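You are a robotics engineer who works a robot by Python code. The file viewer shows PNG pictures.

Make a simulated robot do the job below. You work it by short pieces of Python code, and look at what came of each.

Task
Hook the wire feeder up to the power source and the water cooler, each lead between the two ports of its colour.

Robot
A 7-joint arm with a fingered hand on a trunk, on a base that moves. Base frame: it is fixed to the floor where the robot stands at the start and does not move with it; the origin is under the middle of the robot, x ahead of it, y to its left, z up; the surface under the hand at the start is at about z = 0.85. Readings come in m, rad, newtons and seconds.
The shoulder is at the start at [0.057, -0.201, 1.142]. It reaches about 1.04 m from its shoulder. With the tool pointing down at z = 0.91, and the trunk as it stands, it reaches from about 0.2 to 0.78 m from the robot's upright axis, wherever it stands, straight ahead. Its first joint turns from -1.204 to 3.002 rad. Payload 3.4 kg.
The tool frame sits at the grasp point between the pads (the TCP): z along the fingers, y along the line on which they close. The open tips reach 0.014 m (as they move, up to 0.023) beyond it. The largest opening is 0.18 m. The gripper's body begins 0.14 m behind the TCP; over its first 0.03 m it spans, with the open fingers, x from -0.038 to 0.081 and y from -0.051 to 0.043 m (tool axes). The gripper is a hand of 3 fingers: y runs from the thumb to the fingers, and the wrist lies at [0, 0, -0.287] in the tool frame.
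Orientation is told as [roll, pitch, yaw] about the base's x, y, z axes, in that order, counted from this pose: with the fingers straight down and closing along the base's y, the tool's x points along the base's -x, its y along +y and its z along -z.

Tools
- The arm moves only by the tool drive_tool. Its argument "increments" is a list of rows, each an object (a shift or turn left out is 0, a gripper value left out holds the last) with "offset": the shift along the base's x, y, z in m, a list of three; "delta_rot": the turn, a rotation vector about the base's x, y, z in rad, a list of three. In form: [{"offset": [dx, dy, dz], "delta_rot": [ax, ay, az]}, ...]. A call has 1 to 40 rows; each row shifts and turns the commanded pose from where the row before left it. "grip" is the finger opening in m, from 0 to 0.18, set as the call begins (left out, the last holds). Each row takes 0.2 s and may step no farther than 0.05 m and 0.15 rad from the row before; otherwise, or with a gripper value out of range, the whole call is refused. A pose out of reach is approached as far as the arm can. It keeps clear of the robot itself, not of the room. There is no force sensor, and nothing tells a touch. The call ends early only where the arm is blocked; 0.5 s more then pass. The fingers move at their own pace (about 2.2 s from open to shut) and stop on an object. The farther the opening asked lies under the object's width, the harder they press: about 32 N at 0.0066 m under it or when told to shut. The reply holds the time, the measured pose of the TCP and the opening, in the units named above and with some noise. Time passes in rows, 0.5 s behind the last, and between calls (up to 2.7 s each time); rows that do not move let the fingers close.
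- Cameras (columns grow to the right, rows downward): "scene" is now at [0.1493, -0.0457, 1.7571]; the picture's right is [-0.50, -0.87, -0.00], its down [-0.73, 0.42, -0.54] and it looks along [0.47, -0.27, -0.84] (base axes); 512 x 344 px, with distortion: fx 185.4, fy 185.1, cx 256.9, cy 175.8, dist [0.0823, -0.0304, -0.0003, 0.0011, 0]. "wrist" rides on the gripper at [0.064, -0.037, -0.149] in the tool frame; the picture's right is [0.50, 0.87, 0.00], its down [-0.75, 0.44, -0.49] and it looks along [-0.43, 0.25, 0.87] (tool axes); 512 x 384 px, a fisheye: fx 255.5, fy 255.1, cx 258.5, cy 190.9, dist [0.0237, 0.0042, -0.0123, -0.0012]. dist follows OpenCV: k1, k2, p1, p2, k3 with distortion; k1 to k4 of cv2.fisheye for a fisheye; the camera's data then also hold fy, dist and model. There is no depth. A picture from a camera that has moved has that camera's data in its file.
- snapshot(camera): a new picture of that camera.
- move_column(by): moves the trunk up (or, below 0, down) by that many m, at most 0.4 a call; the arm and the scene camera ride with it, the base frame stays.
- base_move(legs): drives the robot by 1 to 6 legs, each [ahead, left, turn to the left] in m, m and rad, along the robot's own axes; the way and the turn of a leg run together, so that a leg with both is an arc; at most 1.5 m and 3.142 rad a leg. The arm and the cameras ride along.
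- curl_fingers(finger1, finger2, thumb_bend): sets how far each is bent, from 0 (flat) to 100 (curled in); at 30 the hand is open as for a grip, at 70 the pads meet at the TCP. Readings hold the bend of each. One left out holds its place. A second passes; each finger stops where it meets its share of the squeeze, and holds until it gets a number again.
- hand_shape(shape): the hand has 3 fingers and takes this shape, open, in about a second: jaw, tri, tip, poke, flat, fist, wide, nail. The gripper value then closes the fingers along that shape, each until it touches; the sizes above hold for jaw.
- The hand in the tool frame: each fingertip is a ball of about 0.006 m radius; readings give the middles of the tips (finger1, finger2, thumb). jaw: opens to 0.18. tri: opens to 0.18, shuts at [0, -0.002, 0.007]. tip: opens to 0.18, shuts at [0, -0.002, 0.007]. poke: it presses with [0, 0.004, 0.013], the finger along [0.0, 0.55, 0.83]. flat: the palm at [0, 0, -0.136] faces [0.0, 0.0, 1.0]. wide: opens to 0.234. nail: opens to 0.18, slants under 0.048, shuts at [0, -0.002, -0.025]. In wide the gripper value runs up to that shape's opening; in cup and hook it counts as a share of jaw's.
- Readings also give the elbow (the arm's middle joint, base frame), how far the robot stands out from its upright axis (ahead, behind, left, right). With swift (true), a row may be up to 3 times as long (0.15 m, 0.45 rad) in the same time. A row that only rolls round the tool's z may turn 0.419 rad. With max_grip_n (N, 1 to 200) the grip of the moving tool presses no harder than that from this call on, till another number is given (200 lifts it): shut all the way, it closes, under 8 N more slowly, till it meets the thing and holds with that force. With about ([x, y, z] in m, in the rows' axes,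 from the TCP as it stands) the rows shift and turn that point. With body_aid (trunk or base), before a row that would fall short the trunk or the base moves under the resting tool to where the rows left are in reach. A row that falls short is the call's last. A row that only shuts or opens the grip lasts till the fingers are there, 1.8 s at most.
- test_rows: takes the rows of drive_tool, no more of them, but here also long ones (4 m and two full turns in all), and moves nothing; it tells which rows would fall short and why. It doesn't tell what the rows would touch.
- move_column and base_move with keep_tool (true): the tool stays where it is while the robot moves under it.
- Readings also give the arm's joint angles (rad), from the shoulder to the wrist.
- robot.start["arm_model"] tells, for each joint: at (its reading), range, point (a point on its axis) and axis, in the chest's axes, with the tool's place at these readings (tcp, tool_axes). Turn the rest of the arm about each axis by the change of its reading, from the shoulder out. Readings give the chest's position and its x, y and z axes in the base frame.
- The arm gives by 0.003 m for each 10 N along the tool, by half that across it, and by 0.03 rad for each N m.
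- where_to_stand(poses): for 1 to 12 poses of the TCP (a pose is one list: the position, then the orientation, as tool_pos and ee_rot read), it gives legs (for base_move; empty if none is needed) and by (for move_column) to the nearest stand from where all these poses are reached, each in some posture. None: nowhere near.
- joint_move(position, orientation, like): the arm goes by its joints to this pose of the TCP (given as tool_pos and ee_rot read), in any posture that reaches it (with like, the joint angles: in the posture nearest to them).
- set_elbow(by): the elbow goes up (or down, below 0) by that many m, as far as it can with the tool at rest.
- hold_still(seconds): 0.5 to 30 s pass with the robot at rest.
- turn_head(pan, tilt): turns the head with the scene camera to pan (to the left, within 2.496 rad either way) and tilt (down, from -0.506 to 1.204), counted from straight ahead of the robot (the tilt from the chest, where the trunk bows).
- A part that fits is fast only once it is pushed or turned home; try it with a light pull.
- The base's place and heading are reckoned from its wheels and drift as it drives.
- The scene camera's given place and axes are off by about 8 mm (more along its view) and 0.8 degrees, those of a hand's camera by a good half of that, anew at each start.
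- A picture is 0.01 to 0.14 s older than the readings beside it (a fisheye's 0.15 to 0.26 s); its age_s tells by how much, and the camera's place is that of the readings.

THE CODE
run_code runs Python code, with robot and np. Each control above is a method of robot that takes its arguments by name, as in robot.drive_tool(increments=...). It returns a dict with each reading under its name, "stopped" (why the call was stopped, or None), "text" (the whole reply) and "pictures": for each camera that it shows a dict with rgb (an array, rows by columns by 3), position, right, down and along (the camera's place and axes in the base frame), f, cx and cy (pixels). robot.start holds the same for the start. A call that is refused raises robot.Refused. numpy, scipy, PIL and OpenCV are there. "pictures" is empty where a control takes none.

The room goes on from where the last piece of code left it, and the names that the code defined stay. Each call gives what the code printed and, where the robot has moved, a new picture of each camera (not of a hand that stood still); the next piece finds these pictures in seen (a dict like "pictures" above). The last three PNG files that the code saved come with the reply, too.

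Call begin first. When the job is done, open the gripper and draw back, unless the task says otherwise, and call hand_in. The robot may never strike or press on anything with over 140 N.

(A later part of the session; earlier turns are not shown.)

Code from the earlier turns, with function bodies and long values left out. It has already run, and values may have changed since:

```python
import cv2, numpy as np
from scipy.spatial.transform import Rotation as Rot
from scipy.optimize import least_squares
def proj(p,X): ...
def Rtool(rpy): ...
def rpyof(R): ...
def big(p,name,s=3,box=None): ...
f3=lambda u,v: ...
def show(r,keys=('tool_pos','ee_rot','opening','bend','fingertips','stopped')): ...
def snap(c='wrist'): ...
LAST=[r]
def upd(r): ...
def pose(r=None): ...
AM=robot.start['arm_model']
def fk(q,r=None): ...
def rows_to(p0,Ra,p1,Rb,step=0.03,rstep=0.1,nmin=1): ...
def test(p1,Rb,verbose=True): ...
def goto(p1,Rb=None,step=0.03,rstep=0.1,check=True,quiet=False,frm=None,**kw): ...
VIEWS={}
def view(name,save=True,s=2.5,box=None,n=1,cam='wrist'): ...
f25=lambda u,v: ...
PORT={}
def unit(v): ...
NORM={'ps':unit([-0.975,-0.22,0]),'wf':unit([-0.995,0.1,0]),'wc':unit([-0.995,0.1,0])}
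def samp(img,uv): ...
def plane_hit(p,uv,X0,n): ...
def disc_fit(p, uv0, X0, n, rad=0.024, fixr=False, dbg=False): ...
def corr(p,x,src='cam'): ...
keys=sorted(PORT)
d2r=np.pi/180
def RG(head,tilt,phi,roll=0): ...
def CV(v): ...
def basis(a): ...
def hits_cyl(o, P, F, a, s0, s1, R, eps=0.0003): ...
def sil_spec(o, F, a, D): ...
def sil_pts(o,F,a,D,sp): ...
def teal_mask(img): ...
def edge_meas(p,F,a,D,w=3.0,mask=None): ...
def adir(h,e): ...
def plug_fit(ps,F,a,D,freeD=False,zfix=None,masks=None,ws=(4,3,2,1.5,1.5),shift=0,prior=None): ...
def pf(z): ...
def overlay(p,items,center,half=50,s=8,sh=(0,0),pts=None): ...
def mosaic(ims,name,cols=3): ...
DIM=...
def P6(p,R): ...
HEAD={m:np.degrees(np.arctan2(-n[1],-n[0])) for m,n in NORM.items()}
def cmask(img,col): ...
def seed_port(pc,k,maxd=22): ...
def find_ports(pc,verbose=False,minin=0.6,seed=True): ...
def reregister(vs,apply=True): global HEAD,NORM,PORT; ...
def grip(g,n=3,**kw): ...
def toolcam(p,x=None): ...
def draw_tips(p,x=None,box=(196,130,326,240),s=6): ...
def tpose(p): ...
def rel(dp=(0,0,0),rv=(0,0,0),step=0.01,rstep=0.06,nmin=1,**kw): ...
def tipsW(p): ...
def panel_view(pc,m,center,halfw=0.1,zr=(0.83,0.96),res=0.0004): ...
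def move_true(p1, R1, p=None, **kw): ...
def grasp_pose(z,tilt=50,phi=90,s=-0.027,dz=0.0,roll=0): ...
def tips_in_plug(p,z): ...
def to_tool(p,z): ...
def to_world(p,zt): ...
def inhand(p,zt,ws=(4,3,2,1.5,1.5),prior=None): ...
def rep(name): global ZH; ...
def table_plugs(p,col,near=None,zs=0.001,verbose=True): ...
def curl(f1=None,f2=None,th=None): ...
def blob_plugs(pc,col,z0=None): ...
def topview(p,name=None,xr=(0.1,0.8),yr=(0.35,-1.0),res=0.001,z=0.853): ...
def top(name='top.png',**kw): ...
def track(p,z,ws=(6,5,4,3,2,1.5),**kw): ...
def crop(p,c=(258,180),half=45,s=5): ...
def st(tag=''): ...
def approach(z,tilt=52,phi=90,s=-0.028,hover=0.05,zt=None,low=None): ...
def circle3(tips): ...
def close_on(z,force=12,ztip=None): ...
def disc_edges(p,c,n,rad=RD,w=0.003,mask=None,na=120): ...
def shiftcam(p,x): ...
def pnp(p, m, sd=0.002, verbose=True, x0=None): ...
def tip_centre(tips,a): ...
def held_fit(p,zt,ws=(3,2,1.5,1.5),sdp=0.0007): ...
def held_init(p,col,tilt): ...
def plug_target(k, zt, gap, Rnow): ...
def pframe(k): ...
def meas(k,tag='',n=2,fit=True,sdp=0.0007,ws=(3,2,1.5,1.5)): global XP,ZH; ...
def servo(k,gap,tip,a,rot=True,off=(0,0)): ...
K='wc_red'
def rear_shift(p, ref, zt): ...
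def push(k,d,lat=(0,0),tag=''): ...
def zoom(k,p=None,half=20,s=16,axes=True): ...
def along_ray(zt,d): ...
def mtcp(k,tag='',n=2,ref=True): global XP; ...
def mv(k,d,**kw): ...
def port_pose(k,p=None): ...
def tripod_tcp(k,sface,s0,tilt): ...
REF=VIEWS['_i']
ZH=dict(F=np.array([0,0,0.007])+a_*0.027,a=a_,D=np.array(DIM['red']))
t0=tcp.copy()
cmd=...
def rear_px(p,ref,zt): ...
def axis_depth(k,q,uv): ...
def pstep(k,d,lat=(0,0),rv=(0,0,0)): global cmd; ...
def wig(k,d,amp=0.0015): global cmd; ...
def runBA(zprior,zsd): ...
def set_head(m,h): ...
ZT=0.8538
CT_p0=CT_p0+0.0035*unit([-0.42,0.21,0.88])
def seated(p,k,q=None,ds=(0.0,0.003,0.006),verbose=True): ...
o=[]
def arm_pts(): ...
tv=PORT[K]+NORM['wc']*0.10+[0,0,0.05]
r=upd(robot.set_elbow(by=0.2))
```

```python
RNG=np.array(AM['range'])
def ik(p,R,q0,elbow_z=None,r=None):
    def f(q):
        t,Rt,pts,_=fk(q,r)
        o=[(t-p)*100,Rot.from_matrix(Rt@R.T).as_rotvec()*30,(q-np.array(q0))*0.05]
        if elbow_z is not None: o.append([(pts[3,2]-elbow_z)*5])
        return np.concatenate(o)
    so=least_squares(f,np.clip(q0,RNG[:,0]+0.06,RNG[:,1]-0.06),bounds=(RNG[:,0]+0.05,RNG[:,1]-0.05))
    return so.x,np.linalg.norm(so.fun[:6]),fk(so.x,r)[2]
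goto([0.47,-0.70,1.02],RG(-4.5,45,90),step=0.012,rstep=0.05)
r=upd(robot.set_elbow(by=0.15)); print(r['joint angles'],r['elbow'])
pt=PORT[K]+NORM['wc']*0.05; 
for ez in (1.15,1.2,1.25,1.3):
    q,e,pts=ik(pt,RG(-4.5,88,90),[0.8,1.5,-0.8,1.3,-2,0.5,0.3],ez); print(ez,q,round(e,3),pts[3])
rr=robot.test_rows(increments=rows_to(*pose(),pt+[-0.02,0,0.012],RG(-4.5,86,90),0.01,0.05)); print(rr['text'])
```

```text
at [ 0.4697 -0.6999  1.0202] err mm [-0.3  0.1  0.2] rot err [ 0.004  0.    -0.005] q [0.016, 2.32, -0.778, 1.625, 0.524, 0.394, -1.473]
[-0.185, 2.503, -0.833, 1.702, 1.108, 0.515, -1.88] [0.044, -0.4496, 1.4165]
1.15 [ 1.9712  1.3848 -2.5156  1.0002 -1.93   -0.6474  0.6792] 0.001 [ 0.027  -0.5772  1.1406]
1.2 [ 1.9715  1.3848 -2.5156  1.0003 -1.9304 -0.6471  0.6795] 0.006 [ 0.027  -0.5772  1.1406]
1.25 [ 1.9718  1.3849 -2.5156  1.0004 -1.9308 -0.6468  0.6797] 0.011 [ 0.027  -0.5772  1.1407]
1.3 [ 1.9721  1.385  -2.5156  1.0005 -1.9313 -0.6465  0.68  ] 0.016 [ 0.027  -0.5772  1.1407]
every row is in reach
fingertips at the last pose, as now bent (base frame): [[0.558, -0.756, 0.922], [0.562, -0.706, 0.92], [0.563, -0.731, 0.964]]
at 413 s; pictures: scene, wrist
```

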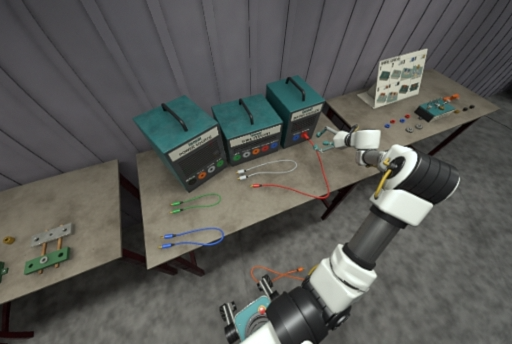

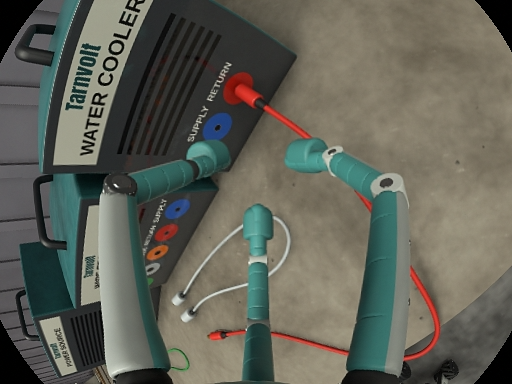

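```python
goto(PORT[K]+NORM['wc']*0.09+[0,0,0.045],RG(HEAD['wc'],75,90),step=0.01,rstep=0.05); print(arm_pts())
goto(PORT[K]+NORM['wc']*0.07+[0,0,0.015],RG(HEAD['wc'],85,90),step=0.006,rstep=0.04); print(arm_pts())
p=view('j2',True,n=2); big(snap('scene'),'s.png',5,(240,90,440,250))
```

```text
at [ 0.5327 -0.7283  0.97  ] err mm [-0.6  1.   0.5] rot err [-0.002 -0.002  0.004] q [1.684, 1.742, -1.791, 1.658, 0.96, 0.01, -2.557]
[[-0.0898 -0.5877  1.1064]
 [ 0.0167 -0.6287  1.0759]
 [ 0.2541 -0.7036  1.048 ]
 [ 0.3072 -0.7076  1.034 ]]
would fall short: row 2 (row 2: joint 3, 7 at its end (1 is at the shoulder); short by 0.01 m and 0.052 rad; another posture of the arm reaches the last pose; with body_aid the robot looks for a place from which the rows are in reach)
fingertips at the last pose, as now bent (base frame): [[0.558, -0.756, 0.924], [0.562, -0.706, 0.923], [0.564, -0.731, 0.967]]
Traceback (most recent call last):
  File "code58", line 3, in <module>
    goto(PORT[K]+NORM['wc']*0.07+[0,0,0.015],RG(HEAD['wc'],85,90),step=0.006,rstep=0.04); print(arm_pts())
    ~~~~^^^^^^^^^^^^^^^^^^^^^^^^^^^^^^^^^^^^^^^^^^^^^^^^^^^^^^^^^^^^^^^^^^^^^^^^^^^^^^^^
  File "code6", line 28, in goto
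    if check and not test(p1,Rb): raise RuntimeError('not reachable')
                                  ^^^^^^^^^^^^^^^^^^^^^^^^^^^^^^^^^^^
RuntimeError: not reachable
at 417 s; pictures: scene, wrist
```

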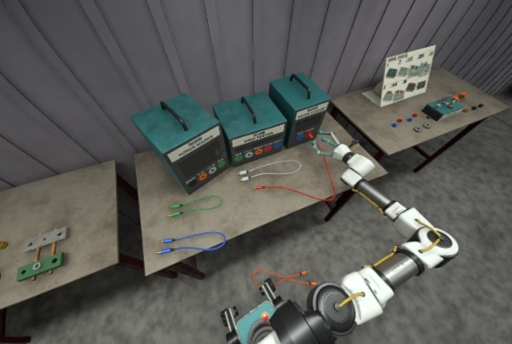

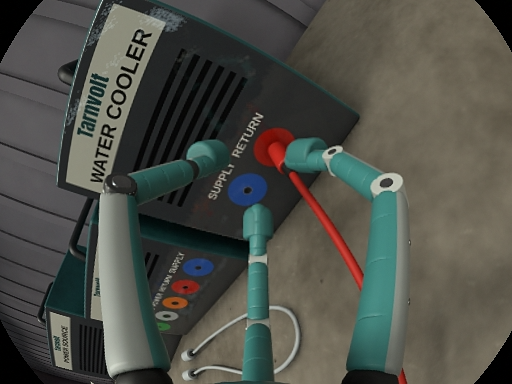

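```python
print(LAST[0]['text'])
goto([0.40,-0.70,1.08],RG(HEAD['wc'],70,90),step=0.015)
def ik2(p,R,q0,ez=None,lo6=0.35,r=None):
    lo=RNG[:,0]+0.08; hi=RNG[:,1]-0.08; lo[5]=lo6
    def f(q):
        t,Rt,pts,_=fk(q,r)
        o=[(t-p)*100,Rot.from_matrix(Rt@R.T).as_rotvec()*30,(q-np.array(q0))*0.02]
        if ez is not None: o.append([(pts[3,2]-ez)*8])
        return np.concatenate(o)
    so=least_squares(f,np.clip(q0,lo+0.01,hi-0.01),bounds=(lo,hi))
    return so.x,np.linalg.norm(so.fun[:6]),fk(so.x,r)[2]
for P_ in (pt,np.array([0.40,-0.70,1.08])):
  for ez in (1.05,1.15,1.25,1.35):
    q,e,pts=ik2(P_,RG(-4.5,88,90),[0.5,1.7,-0.5,1.3,-2.3,0.8,0.7],ez); print(ez,q,round(e,3),pts[3])
```

```text
time: 416.6
tool_pos: [0.5327, -0.7283, 0.97]
ee_rot: [-1.311, 0.002, 1.496]
opening: 0.0449
shape: tri
bend: [60.0, 60.0, 60.0]
fingertips: [[0.025, 0.0141, 0.0066], [-0.0252, 0.0151, 0.0075], [0.0002, -0.0293, 0.0071]]
joint angles: [1.684, 1.742, -1.791, 1.658, 0.96, 0.01, -2.557]
elbow: [-0.0902, -0.5859, 1.1069]
joints allow a turn about the tool's z of: [6.109, -1.222]
trunk travel left (down, up): [-0.25, 0.293]
robot x, y, heading: [-0.1197, 0.0006, -0.008]
stands out: [0.68, 0.277, 0.241, 0.803]
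chest position: [-0.0719, -0.0073, 1.1156]
chest axes: [[0.9868, 0.0007, -0.1617], [0.0004, 1.0, 0.0069], [0.1617, -0.0069, 0.9868]]
head pan, tilt: [-0.524, 0.991]
at [ 0.4012 -0.6975  1.0793] err mm [ 1.2  2.5 -0.7] rot err [-0.004  0.    -0.005] q [0.929, 2.229, -1.194, 1.981, 0.904, 0.161, -2.208]
1.05 [ 0.1571  1.0239  0.1549  1.1699 -0.4385  0.35   -1.7151] 0.187 [-0.0254 -0.5337  0.9167]
1.15 [ 0.1544  1.0349  0.1422  1.1696 -0.4046  0.35   -1.7348] 0.332 [-0.0258 -0.5357  0.9199]
1.25 [ 0.1515  1.0471  0.1277  1.1695 -0.3655  0.35   -1.7582] 0.489 [-0.0263 -0.5378  0.9235]
1.35 [ 0.1482  1.0612  0.1108  1.1699 -0.3184  0.35   -1.787 ] 0.662 [-0.0268 -0.5401  0.9277]
1.05 [ 2.3043  2.1488 -1.9927  1.704  -0.7144  0.35   -1.1368] 0.07 [-0.2055 -0.5409  1.0008]
1.15 [ 2.2895  2.145  -1.9855  1.7032 -0.6977  0.35   -1.1465] 0.21 [-0.2061 -0.5417  1.0039]
1.25 [ 2.274   2.1411 -1.9781  1.7025 -0.6799  0.35   -1.1573] 0.353 [-0.2067 -0.5424  1.0071]
1.35 [ 2.2579  2.1373 -1.9703  1.7018 -0.6608  0.35   -1.1692] 0.499 [-0.2073 -0.5432  1.0105]
at 420 s; pictures: scene, wrist
```

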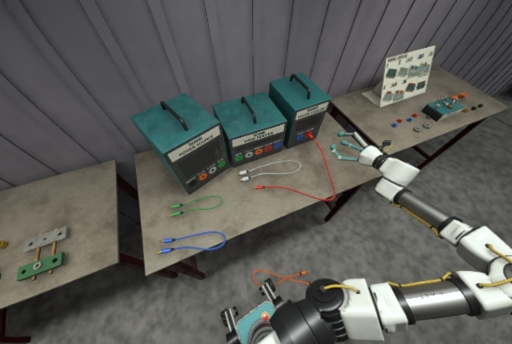

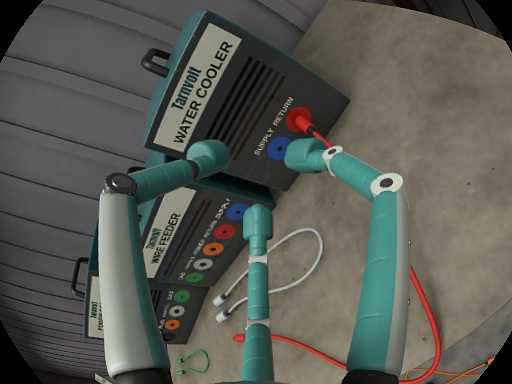

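```python
def ik3(p,R,q0,ez=None,r6=(-1.9,-0.2),r=None):
    lo=RNG[:,0]+0.08; hi=RNG[:,1]-0.08; lo[5],hi[5]=r6
    def f(q):
        t,Rt,pts,_=fk(q,r)
        o=[(t-p)*100,Rot.from_matrix(Rt@R.T).as_rotvec()*30,(q-np.array(q0))*0.02]
        if ez is not None: o.append([(pts[3,2]-ez)*8])
        return np.concatenate(o)
    so=least_squares(f,np.clip(q0,lo+0.01,hi-0.01),bounds=(lo,hi))
    return so.x,np.linalg.norm(so.fun[:6]),fk(so.x,r)[2]
for P_ in (pt,np.array([0.40,-0.70,1.08])):
  for ez in (1.05,1.15,1.25):
    q,e,pts=ik3(P_,RG(-4.5,88,90),[0.5,1.7,-0.5,1.3,0,-0.5,-1.5],ez); print(ez,q,round(e,3),pts[3])
for k in ('wf_blue','wf_green','ps_orange'):
  for tl in (55,88):
    for ez in (1.1,1.25):
      q,e,pts=ik3(PORT[k]+NORM[k[:2]]*0.05,RG(HEAD[k[:2]],tl,90),[0.5,1.5,-0.5,1.8,-1.5,0.8,0],ez,r6=(0.2,1.9)); print(k,tl,ez,q,round(e,3),pts[3])
```

```text
1.05 [ 0.1048  1.4394 -0.0816  1.1934 -2.7823 -0.3206  1.1061] 0.008 [-0.0277 -0.5839  1.0579]
1.15 [ 2.1638  1.4805 -2.4856  1.0936 -2.1398 -0.5239  0.753 ] 0.011 [ 0.0031 -0.5843  1.1124]
1.25 [ 2.1628  1.4793 -2.4856  1.0921 -2.1398 -0.5248  0.7542] 0.041 [ 0.0035 -0.5843  1.1125]
1.05 [ 1.3871  2.1012 -1.3209  1.7681 -2.7823 -0.2432  1.355 ] 0.155 [-0.2122 -0.5506  1.1766]
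1.15 [ 1.3752  2.1025 -1.3121  1.7674 -2.7823 -0.2445  1.36  ] 0.035 [-0.2118 -0.5504  1.1789]
1.25 [ 0.9393  2.1397 -1.2045  1.6649 -2.1119 -0.4911  0.8481] 0.0 [-0.1766 -0.5434  1.2502]
wf_blue 55 1.1 [ 1.3621  1.469  -1.1692  1.6463 -1.9611  0.6993  0.4376] 0.0 [ 0.0117 -0.5826  1.0997]
wf_blue 55 1.25 [ 2.5436  1.4079 -2.4856  1.6406 -1.899   0.5593  0.5395] 0.07 [ 0.0179 -0.5795  1.1547]
wf_blue 88 1.1 [ 0.0172  1.0753  0.2375  1.8033 -2.7823  0.2912  0.7308] 0.3 [-0.0508 -0.5446  0.9337]
wf_blue 88 1.25 [ 0.0115  1.0974  0.2328  1.8016 -2.7823  0.2872  0.7533] 0.56 [-0.0507 -0.5484  0.941 ]
wf_green 55 1.1 [ 1.6413  1.0828 -1.396   1.9173 -2.3939  1.1361  1.084 ] 0.0 [ 0.1513 -0.5279  1.0999]
wf_green 55 1.25 [ 2.3696  0.8939 -2.3309  1.9051 -2.31    0.8538  1.4867] 0.0 [ 0.1644 -0.4885  1.2499]
wf_green 88 1.1 [ 0.3971 -0.3214  0.5268  2.0027 -2.6418  0.7328 -0.8182] 0.084 [ 0.0576 -0.0959  0.7603]
wf_green 88 1.25 [ 0.3985 -0.3214  0.5276  2.0024 -2.6424  0.7343 -0.8182] 0.121 [ 0.0581 -0.0959  0.7604]
ps_orange 55 1.1 [ 1.6692  0.8192 -1.4333  1.9444 -2.3717  1.0999  1.0496] 0.0 [ 0.229  -0.4623  1.0999]
ps_orange 55 1.25 [ 2.2267  0.6721 -2.121   1.936  -2.3136  0.8192  1.4589] 0.0 [ 0.231  -0.4213  1.2499]
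ps_orange 88 1.1 [ 0.3037  0.066  -0.0248  2.055  -2.7823  0.6805 -0.2229] 0.142 [ 0.0304 -0.2267  0.7378]
ps_orange 88 1.25 [ 0.3064  0.077  -0.0294  2.0544 -2.7823  0.6795 -0.2112] 0.221 [ 0.0314 -0.2307  0.7383]
at 420 s; pictures: none, as the robot has not moved
```

```python
goto([0.45,-0.62,1.08],RG(-5,35,90),step=0.02,rstep=0.06)
goto([0.50,-0.45,1.05],RG(-5,40,90),step=0.02,rstep=0.06)
goto([0.52,-0.60,1.0],RG(-5,55,90),step=0.02,rstep=0.06)
print(LAST[0]['elbow'],LAST[0]['chest position'])
print(test(PORT[K]+NORM['wc']*0.07+[0,0,0.03],RG(HEAD['wc'],66,90)))
```

```text
at [ 0.4473 -0.6223  1.0803] err mm [-2.7 -2.3  0.3] rot err [ 0.005 -0.002 -0.002] q [0.101, 2.571, -0.756, 1.653, 0.138, 0.613, -0.946]
at [ 0.5025 -0.451   1.0503] err mm [ 2.5 -1.   0.3] rot err [-0.006 -0.001 -0.002] q [0.056, 2.531, -0.38, 1.887, -0.557, 0.314, -0.108]
at [ 0.5191 -0.5995  0.9998] err mm [-0.9  0.5 -0.2] rot err [0.002 0.003 0.01 ] q [0.255, 2.009, -0.571, 1.674, -0.826, 0.188, -0.353]
[-0.0569, -0.5602, 1.2904] [-0.0812, -0.0083, 1.1411]
True
at 427 s; pictures: scene, wrist
```

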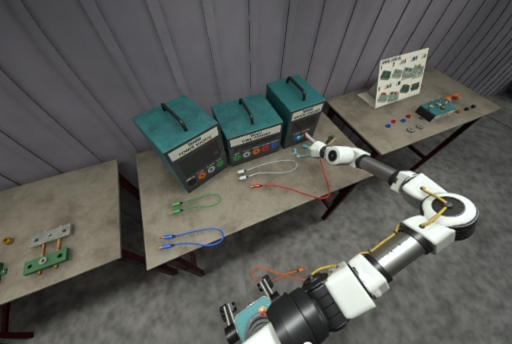

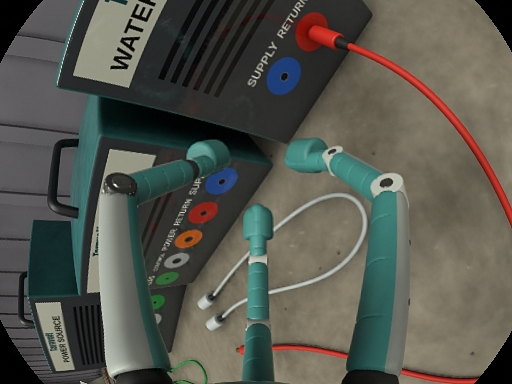

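```python
r=upd(robot.set_elbow(by=-0.13)); print(r['joint angles'],r['elbow'])
grip(0.034,max_grip_n=8)
goto(PORT[K]+NORM['wc']*0.075+[0,0,0.04],RG(HEAD['wc'],66,90),step=0.012,rstep=0.05)
def to_port(k,tg,Rg=None,tol=0.0006,it=4,step=0.005,verbose=True):
    for i in range(it):
        tcp,R,q,p=port_pose(k)
        if np.linalg.norm(tg-tcp)<tol: break
        rv=Rot.from_matrix(Rg@R.T).as_rotvec() if (Rg is not None and i==0) else np.zeros(3)
        rel(pframe(k).T@((tg-tcp)*(1 if i==0 else 0.75)),rv,step=step,rstep=0.04)
    else: tcp,R,q,p=port_pose(k)
    if verbose: print('to_port',np.round(tg*1000,1),'->',np.round(tcp*1000,1))
    return tcp,R,q,p
tg,Rg=tripod_tcp(K,-0.0045,-0.0343-0.0055,66); tg[2]-=0.0005
to_port(K,tg+[-0.006,0,0.012],Rg,it=1)
tcp,R,q,p=to_port(K,tg)
z,q=seated(p,K,q=q)
grip(0.0,n=1,max_grip_n=8); tcp,s=mtcp(K,'8',ref=False); Z=[crop(p,(255,170),40,6),crop(VIEWS['_i'],(255,170),40,6)]
print(tip_centre(LAST[0]['fingertips'],np.array([0,-np.cos(66*d2r),np.sin(66*d2r)])),LAST[0]['joint angles'])
mosaic(Z,'a.png')
```

```text
[1.162, 1.71, -0.991, 1.625, -1.522, 0.642, 0.026] [-0.0771, -0.5874, 1.16]
at [ 0.5477 -0.7307  0.9652] err mm [-0.5 -0.2  0.7] rot err [ 0.005 -0.001 -0.001] q [1.279, 1.627, -1.484, 1.321, -0.361, 0.248, -1.19]
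to_port [-56.7  -0.   14.3] -> [-55.7   1.9  15.1]
to_port [-50.7  -0.    2.3] -> [-50.6   0.2   2.7]
wc_red front face [-4.03 -0.11  0.09] rear [-38.33  -0.25  -0.15] rms 0.35 38
8 tcp [-50.6   0.2   2.5] back 0.0 across 0.0 m0.00 | pnp [-0.3  0.2 -0.3] | tips [ 10   5   7  -7   5   7   0 -16   7]
(array([ 0.0016, -0.0018,  0.0042]), np.float64(0.011599416538922545)) [1.225, 1.536, -1.504, 1.276, -0.061, 0.187, -1.484]
at 443 s; pictures: scene, wrist, a.png
```

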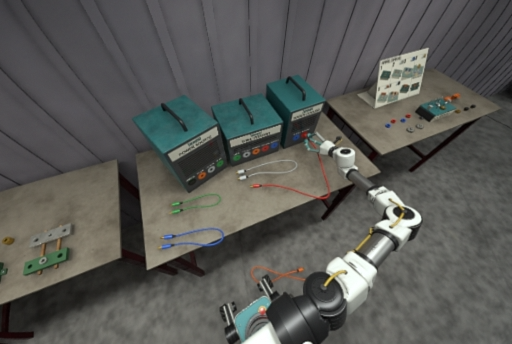

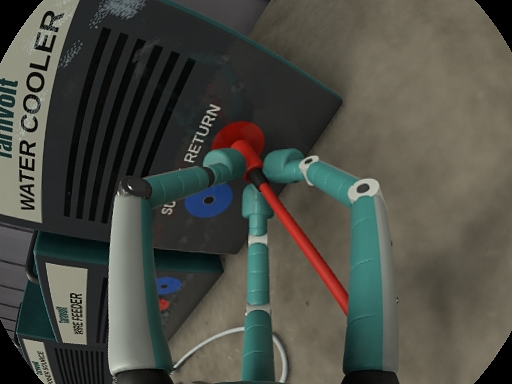

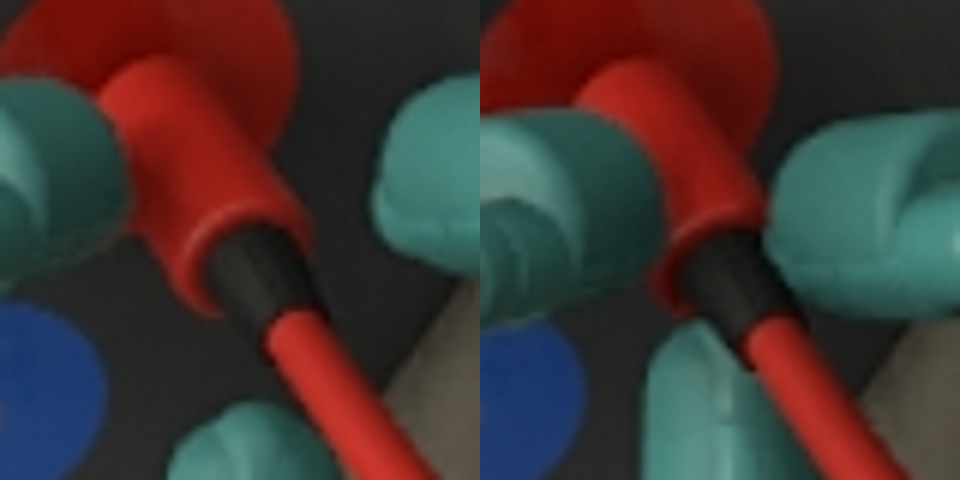

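```python
def start_push(k,force,gap):
    global REF,ZH,t0,cmd,TIP0
    grip(0.0,max_grip_n=force)
    tcp,R,q,p=port_pose(k); REF=p; t0=tcp.copy(); cmd=0; TIP0=np.array(p['r']['fingertips'])
    B=pframe(k); ZH=dict(F=R.T@(B.T@(np.array([-gap,0,0])-tcp)),a=R.T@B[0],D=np.array(DIM[k[3:]]))
def guard(tcp,lim=0.007):
    T=np.array(LAST[0]['fingertips']); bad=np.abs(T-TIP0).max()>lim or np.abs(tcp-t0)[1:].max()>0.0035
    if bad: print('GUARD')
    return bad
start_push(K,14,0.0045); Z=[]
pstep(K,0)
for i in range(12):
    tcp,give,gap=pstep(K,0.002); Z.append(crop(VIEWS['_i'],(255,170),40,4))
    if guard(tcp) or give>13: break
mosaic(Z,'a.png',5)
```

```text
cmd   0.0 tcp [-50.4   0.2   2.6] give  -0.0 gap  4.52 side  0.0 | tips [  9   5   7  -7   5   7   0 -15   6]
cmd   2.0 tcp [-49.8  -0.3   3.5] give   1.4 gap  4.06 side -0.2 | tips [  8   6   6  -6   5   6   0 -14   6]
cmd   4.0 tcp [-49.5  -0.3   3.5] give   3.0 gap  3.85 side -0.2 | tips [  8   6   6  -6   5   6   0 -14   6]
cmd   6.0 tcp [-49.2  -0.4   3.5] give   4.8 gap  4.06 side -0.3 | tips [  7   6   6  -6   6   6   0 -14   6]
cmd   8.0 tcp [-48.9  -0.8   3.3] give   6.5 gap  3.47 side -0.8 | tips [  7   6   6  -6   6   6   0 -14   6]
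cmd  10.0 tcp [-45.4  -0.7   3.4] give   4.9 gap -0.67 side -0.2 | tips [  7   6   6  -6   5   6   0 -15   6]
cmd  12.0 tcp [-45.   -0.9   3.5] give   6.6 gap -0.82 side -0.3 | tips [  7   6   6  -6   5   6   0 -14   6]
cmd  14.0 tcp [-44.2  -1.    4.4] give   7.8 gap -0.49 side -0.5 | tips [  7   8   6  -6   6   7   0 -12   6]
cmd  16.0 tcp [-43.5  -0.9   4.3] give   9.1 gap -0.49 side -0.5 | tips [  7   8   6  -6   7   6   0 -12   6]
cmd  18.0 tcp [-43.   -1.2   4.7] give  10.5 gap -0.43 side -0.6 | tips [  7   9   6  -6   7   6   0 -12   4]
cmd  20.0 tcp [-42.6  -1.1   5. ] give  12.1 gap -0.29 side -0.6 | tips [  7   9   6  -7   8   5   0 -12   4]
cmd  22.0 tcp [-42.2  -1.1   5.3] give  13.8 gap -0.22 side -0.6 | tips [  6  10   6  -7   8   5   0 -12   3]
at 457 s; pictures: scene, wrist, a.png
```

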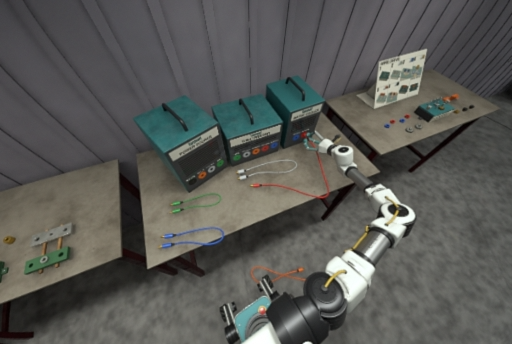

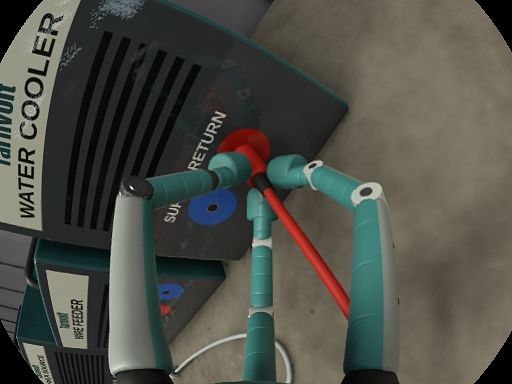

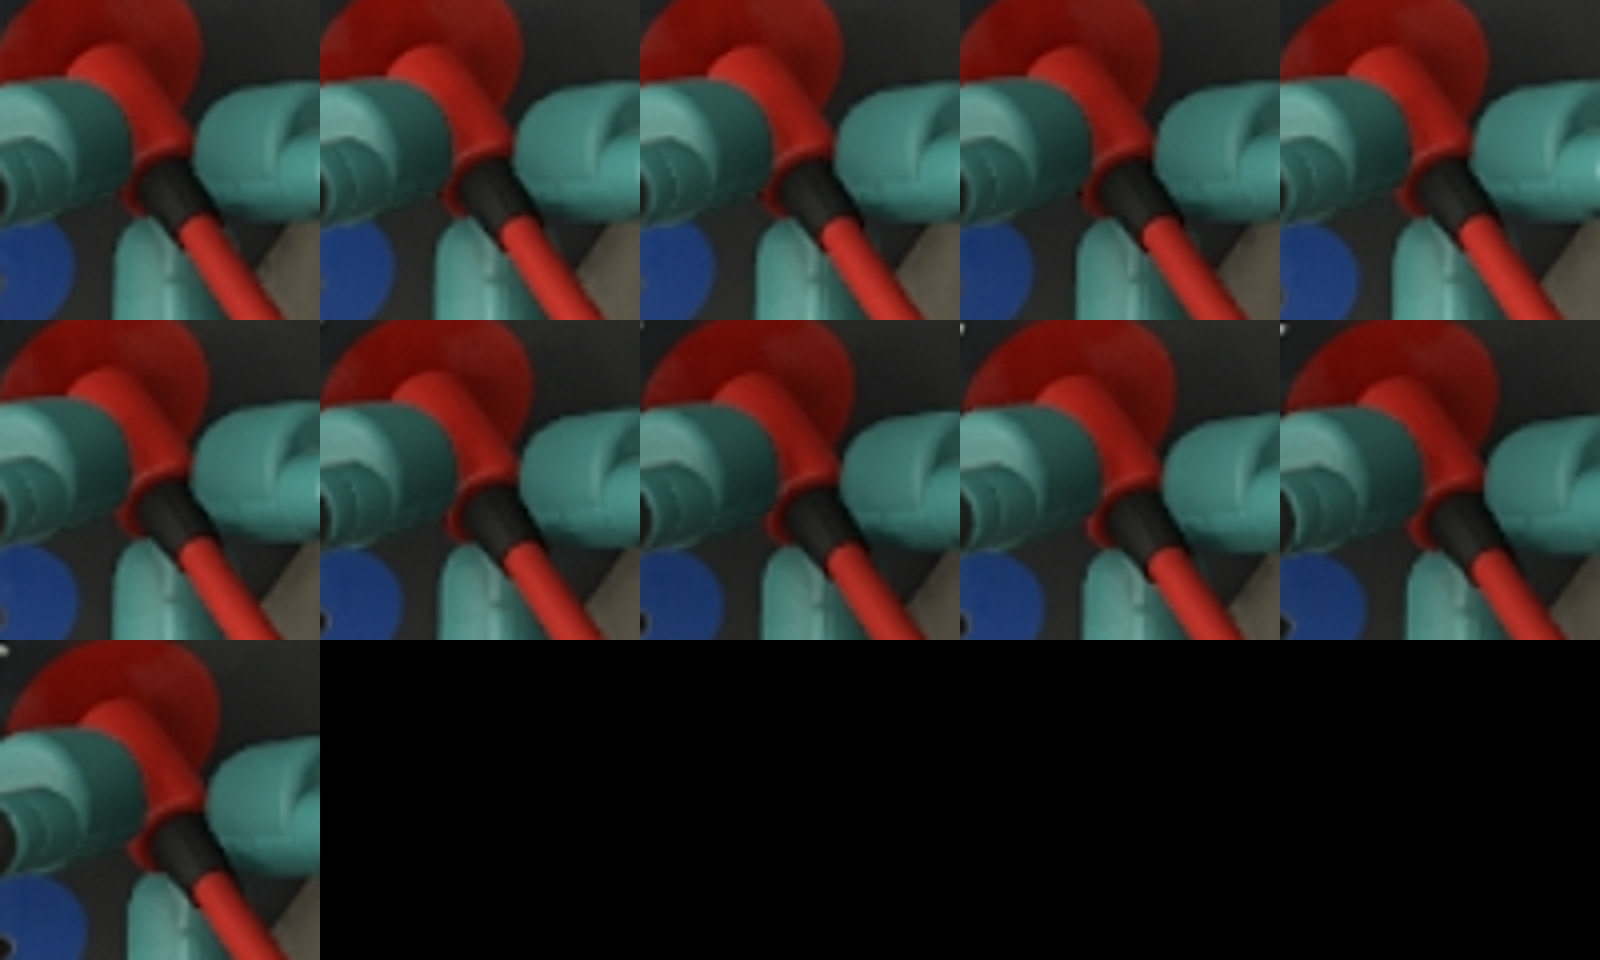

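```python
def release(k,give,op=0.032):
    mv(k,[-max(give-0.5,0)/1000,0,0],step=0.003)
    grip(op,max_grip_n=8); grip(op,n=1)
    mv(k,[-0.012,0,0.012],step=0.004); mv(k,[-0.012,0,0.025],step=0.006)
def inspect(k,name='a.png'):
    grip(0.08)
    p=view('j_'+k,False,n=4); z,q=seated(p,k); c=proj(q,PORT[k]+NORM[k[:2]]*0.012)
    mosaic([overlay(q,[z],c,45,6),np.clip(255*(overlay(q,[],c,45,6)/255.)**0.6,0,255).astype(np.uint8)],name)
release(K,give); inspect(K); top()
```

```text
wc_red front face [-0.57  0.15  0.28] rear [-34.87  -0.03   0.14] rms 0.25 47
at 467 s; pictures: scene, wrist, a.png, top.png
```

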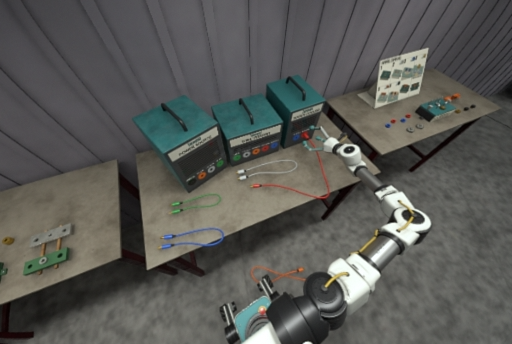

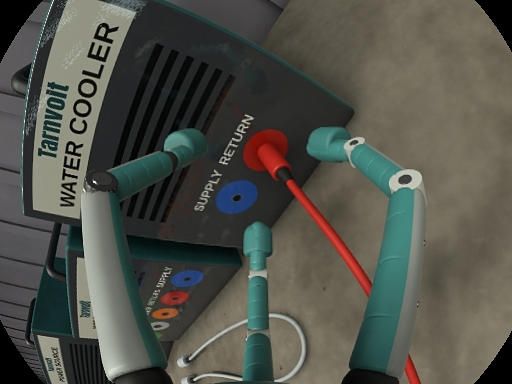

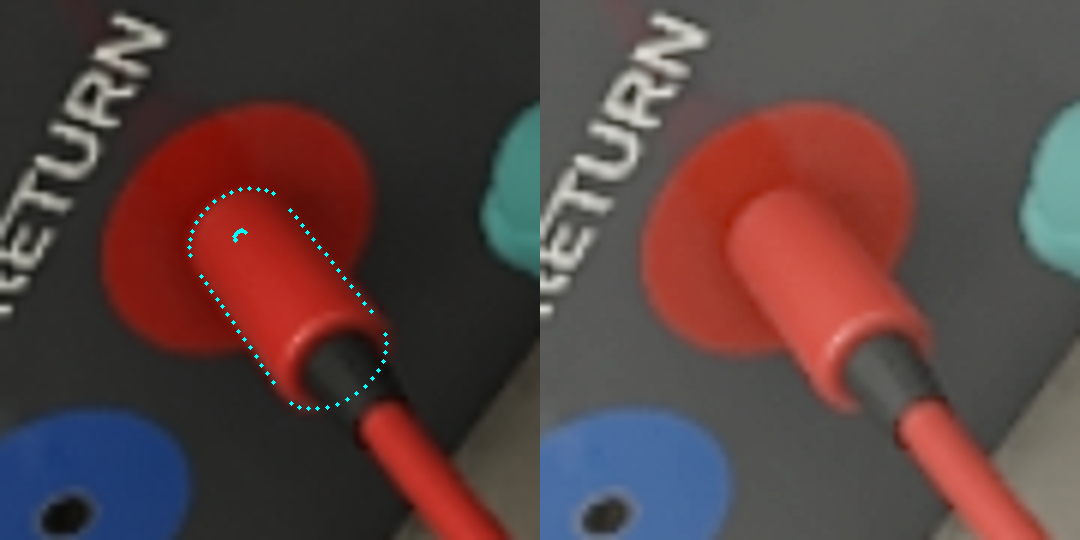

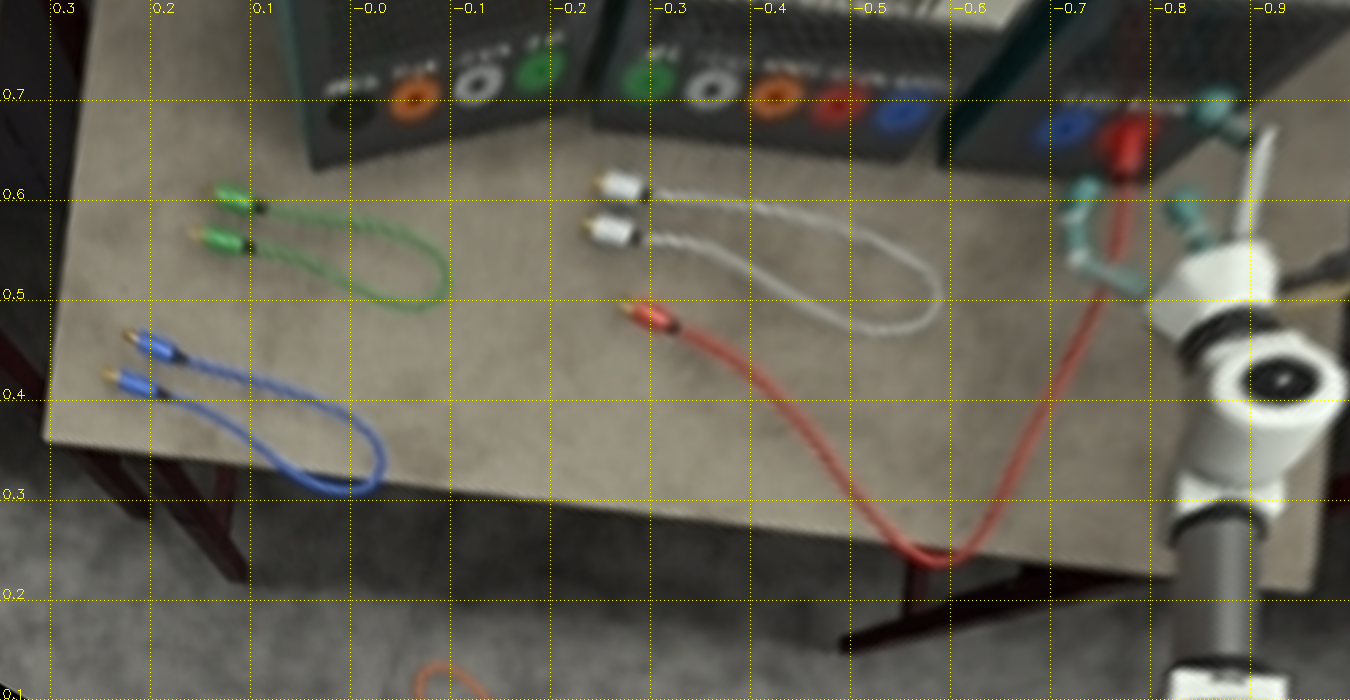

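```python
def approach(z,tilt=52,phi=90,s=-0.028,hover=0.05,zt=None,margin=0.011):
    zt=ZT if zt is None else zt
    zf=(zt,0.0003,0.02); R_=z['D'][0]
    grip((2*(R_+0.006)+margin-0.006)/0.866-0.012,max_grip_n=8)
    g,Rg=grasp_pose(z,tilt,phi,s)
    goto(g+[0,0,hover],Rg,step=0.02,rstep=0.07,quiet=True)
    p=view('h',False); z=track(p,z,zfix=zf)
    g,Rg=grasp_pose(z,tilt,phi,s)
    move_true(g+[0,0,0.022],Rg,p)
    p=view('h',False,n=2); z=track(p,z,ws=(4,3,2,1.5),zfix=zf); print('hover',pf(z))
    g,Rg=grasp_pose(z,tilt,phi,s,dz=0.0005 if R_<0.01 else -0.001)
    move_true(g,Rg,p,step=0.005)
    p=view('h2',False,n=2); z=track(p,z,ws=(4,3,2,1.5),zfix=zf); print('down ',pf(z)); T=tips_in_plug(p,z); print(T.ravel(),tipsW(p)[:,2],LAST[0]['joint angles'])
    return p,z
def close_on(z,force=12,ztip=None,p=None,s=-0.028):
    R=z['D'][0]; ztip=max(ZT+0.0060,ZT+R-0.0055) if ztip is None else ztip
    p=p or VIEWS['h2']; T=tips_in_plug(p,z)[:2].mean(0)/1000; e1,e2=basis(z['a'])
    rel(z['a']*(s-T[0])*0.8-e1*T[1]*0.8)
    grip(2*(R+0.0068)/0.866-0.012,max_grip_n=8)
    p=view('_s',False); rel([0,0,ztip-tipsW(p)[:2,2].mean()],step=0.003)
    st('low')
    grip(0.0,n=1,max_grip_n=8); p=st('shut')
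    rel([0,0,0.008],step=0.003); grip(0.0,max_grip_n=force); st('lift')
    return p
goto([0.48,-0.60,1.02],RG(10,50,90),step=0.02,rstep=0.07)
goto([0.46,-0.34,0.96],RG(60,52,90),step=0.02,rstep=0.07)
p=view('h',True,n=2); zs=table_plugs(p,'red',zs=0.0003)
```

```text
at [ 0.4801 -0.6004  1.0209] err mm [ 0.1 -0.4  0.9] rot err [-0.004  0.005 -0.   ] q [1.361, 1.73, -1.161, 1.51, -1.143, 0.85, -0.518]
at [ 0.4607 -0.34    0.9618] err mm [0.7 0.  1.8] rot err [0.001 0.003 0.001] q [1.3, 1.51, -1.253, 1.63, -0.773, 1.025, -1.21]
red F=[ 0.4896 -0.2946  0.8623] head=65.3 elev=-1.7 D=[ 8.67 34.3   4.23 17.4 ] rms=0.18 n=52 sd=[0.09 0.26 0.29],[0.3 0.6]
at 474 s; pictures: scene, wrist, h.png
```

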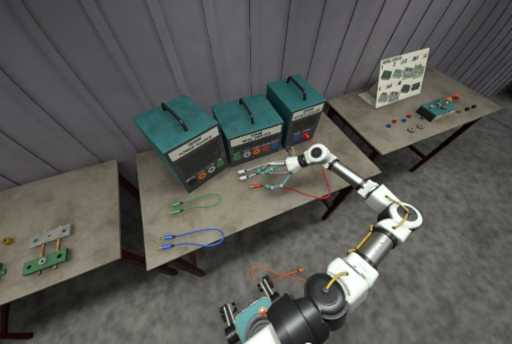

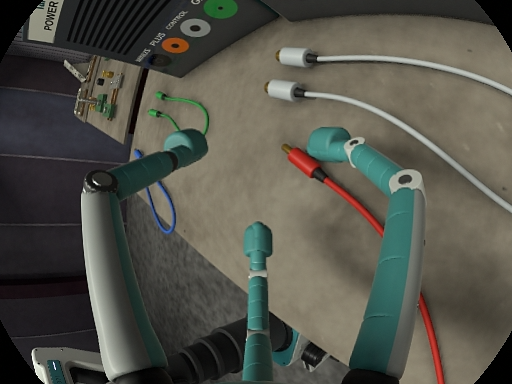

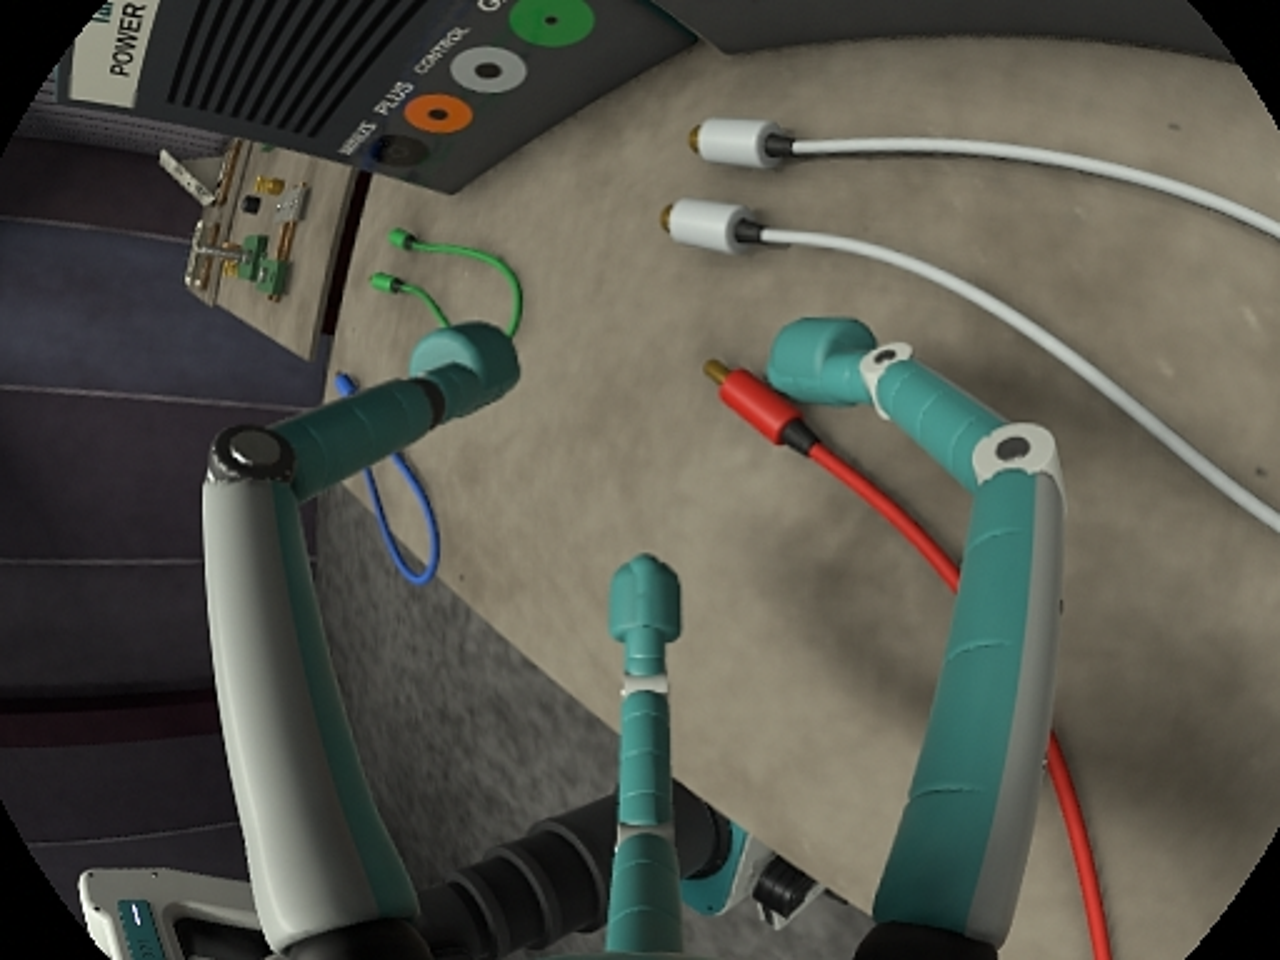

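```python
p,z=approach(zs[0],s=-0.027); ims=[overlay(CV(p),[z],(258,180),45,5)]
close_on(z,s=-0.027)
def held_ok():
    T=np.array(LAST[0]['fingertips']); ok=T[0,0]>0.008 and T[1,0]<-0.008 and T[2,1]<-0.002 and abs(T[:2,1]-0.007).max()<0.007
    if not ok: print('HOLD LOOKS WRONG',T)
    return ok
assert held_ok()
rel([0,0,0.07],step=0.01); st('up'); assert held_ok()
K='wf_red'
goto(PORT[K]+NORM['wf']*0.10+[0,0,0.03],RG(HEAD['wf'],53,90),step=0.012,rstep=0.04); p=st('there'); assert held_ok()
p=view('h',False,n=4); z,ZH=held_init(p,'red',53); print(pf(z),ZH['F'],ZH['a'])
z0,ZH0=held_fit(p,ZH,sdp=0); print('free',pf(z0),ZH0['F'],ZH0['a'],tip_centre(p['r']['fingertips'],ZH['a']))
ims.append(overlay(CV(p),[z],(258,180),45,5,pts=z['M'][0][1])); mosaic(ims,'a.png',4)
```

```text
hover F=[ 0.4887 -0.296   0.8621] head=66.4 elev=-2.9 D=[ 8.67 34.3   4.23 17.4 ] rms=0.24 n=45 sd=[0.08 0.28 0.29],[0.3 0.5]
down  F=[ 0.4902 -0.2971  0.8622] head=65.9 elev=-1.2 D=[ 8.67 34.3   4.23 17.4 ] rms=0.26 n=45 sd=[0.07 0.3  0.27],[0.3 0.5]
[-28.  -17.7   1.4 -27.8  16.8   1.2  -8.6  -0.6  24.9] [0.8642 0.864  0.8873] [1.178, 1.368, -1.307, 1.503, -0.731, 0.988, -1.429]
low tcp [ 0.4791 -0.3191  0.8711] tips [ 16.8   9.    7.4 -16.    9.1   6.8  -0.1 -18.1   8.2] tipz [0.8596 0.8597 0.8803] op 0.0244
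shut tcp [ 0.4791 -0.319   0.8715] tips [ 12.7   6.9   7.4 -12.4   6.8   6.4  -0.1  -8.8   5.7] tipz [0.8615 0.8621 0.8749] op 0.015
lift tcp [ 0.479  -0.3198  0.8798] tips [ 12.7   6.9   7.4 -13.8   5.7   5.6  -0.7  -8.4   6. ] tipz [0.8698 0.8719 0.8827] op 0.0144
up tcp [ 0.4793 -0.3211  0.9481] tips [ 12.7   6.9   7.4 -13.8   5.7   5.6  -0.7  -8.4   6. ] tipz [0.9381 0.9401 0.9509] op 0.0145
at [ 0.5475 -0.4518  0.9576] err mm [-0.6  1.3  3.1] rot err [-0.007 -0.004  0.007] q [1.452, 1.491, -1.222, 1.892, -2.091, 0.88, 0.665]
there tcp [ 0.5474 -0.4552  0.9607] tips [ 12.7   6.9   7.4 -12.9   7.6   6.5  -0.7  -8.4   6. ] tipz [0.9508 0.9506 0.9638] op 0.0136
F=[ 0.5738 -0.4561  0.9482] head=-1.0 elev=-5.1 D=[ 8.67 34.3   4.23 17.4 ] rms=0.14 n=22 sd=[0.49 0.21 0.5 ],[0.4 0.4] [-0.0019 -0.0059  0.0285] [-0.084  -0.5234  0.848 ]
free F=[ 0.5744 -0.4559  0.9476] head=-1.3 elev=-4.6 D=[ 8.67 34.3   4.23 17.4 ] rms=0.13 n=23 sd=[0.83 0.35 0.9 ],[0.5 0.7] [-0.0022 -0.0057  0.0293] [-0.079  -0.53    0.8443] (array([-0.0001,  0.0064,  0.0064]), np.float64(0.012839757890215063))
at 498 s; pictures: scene, wrist, a.png
```

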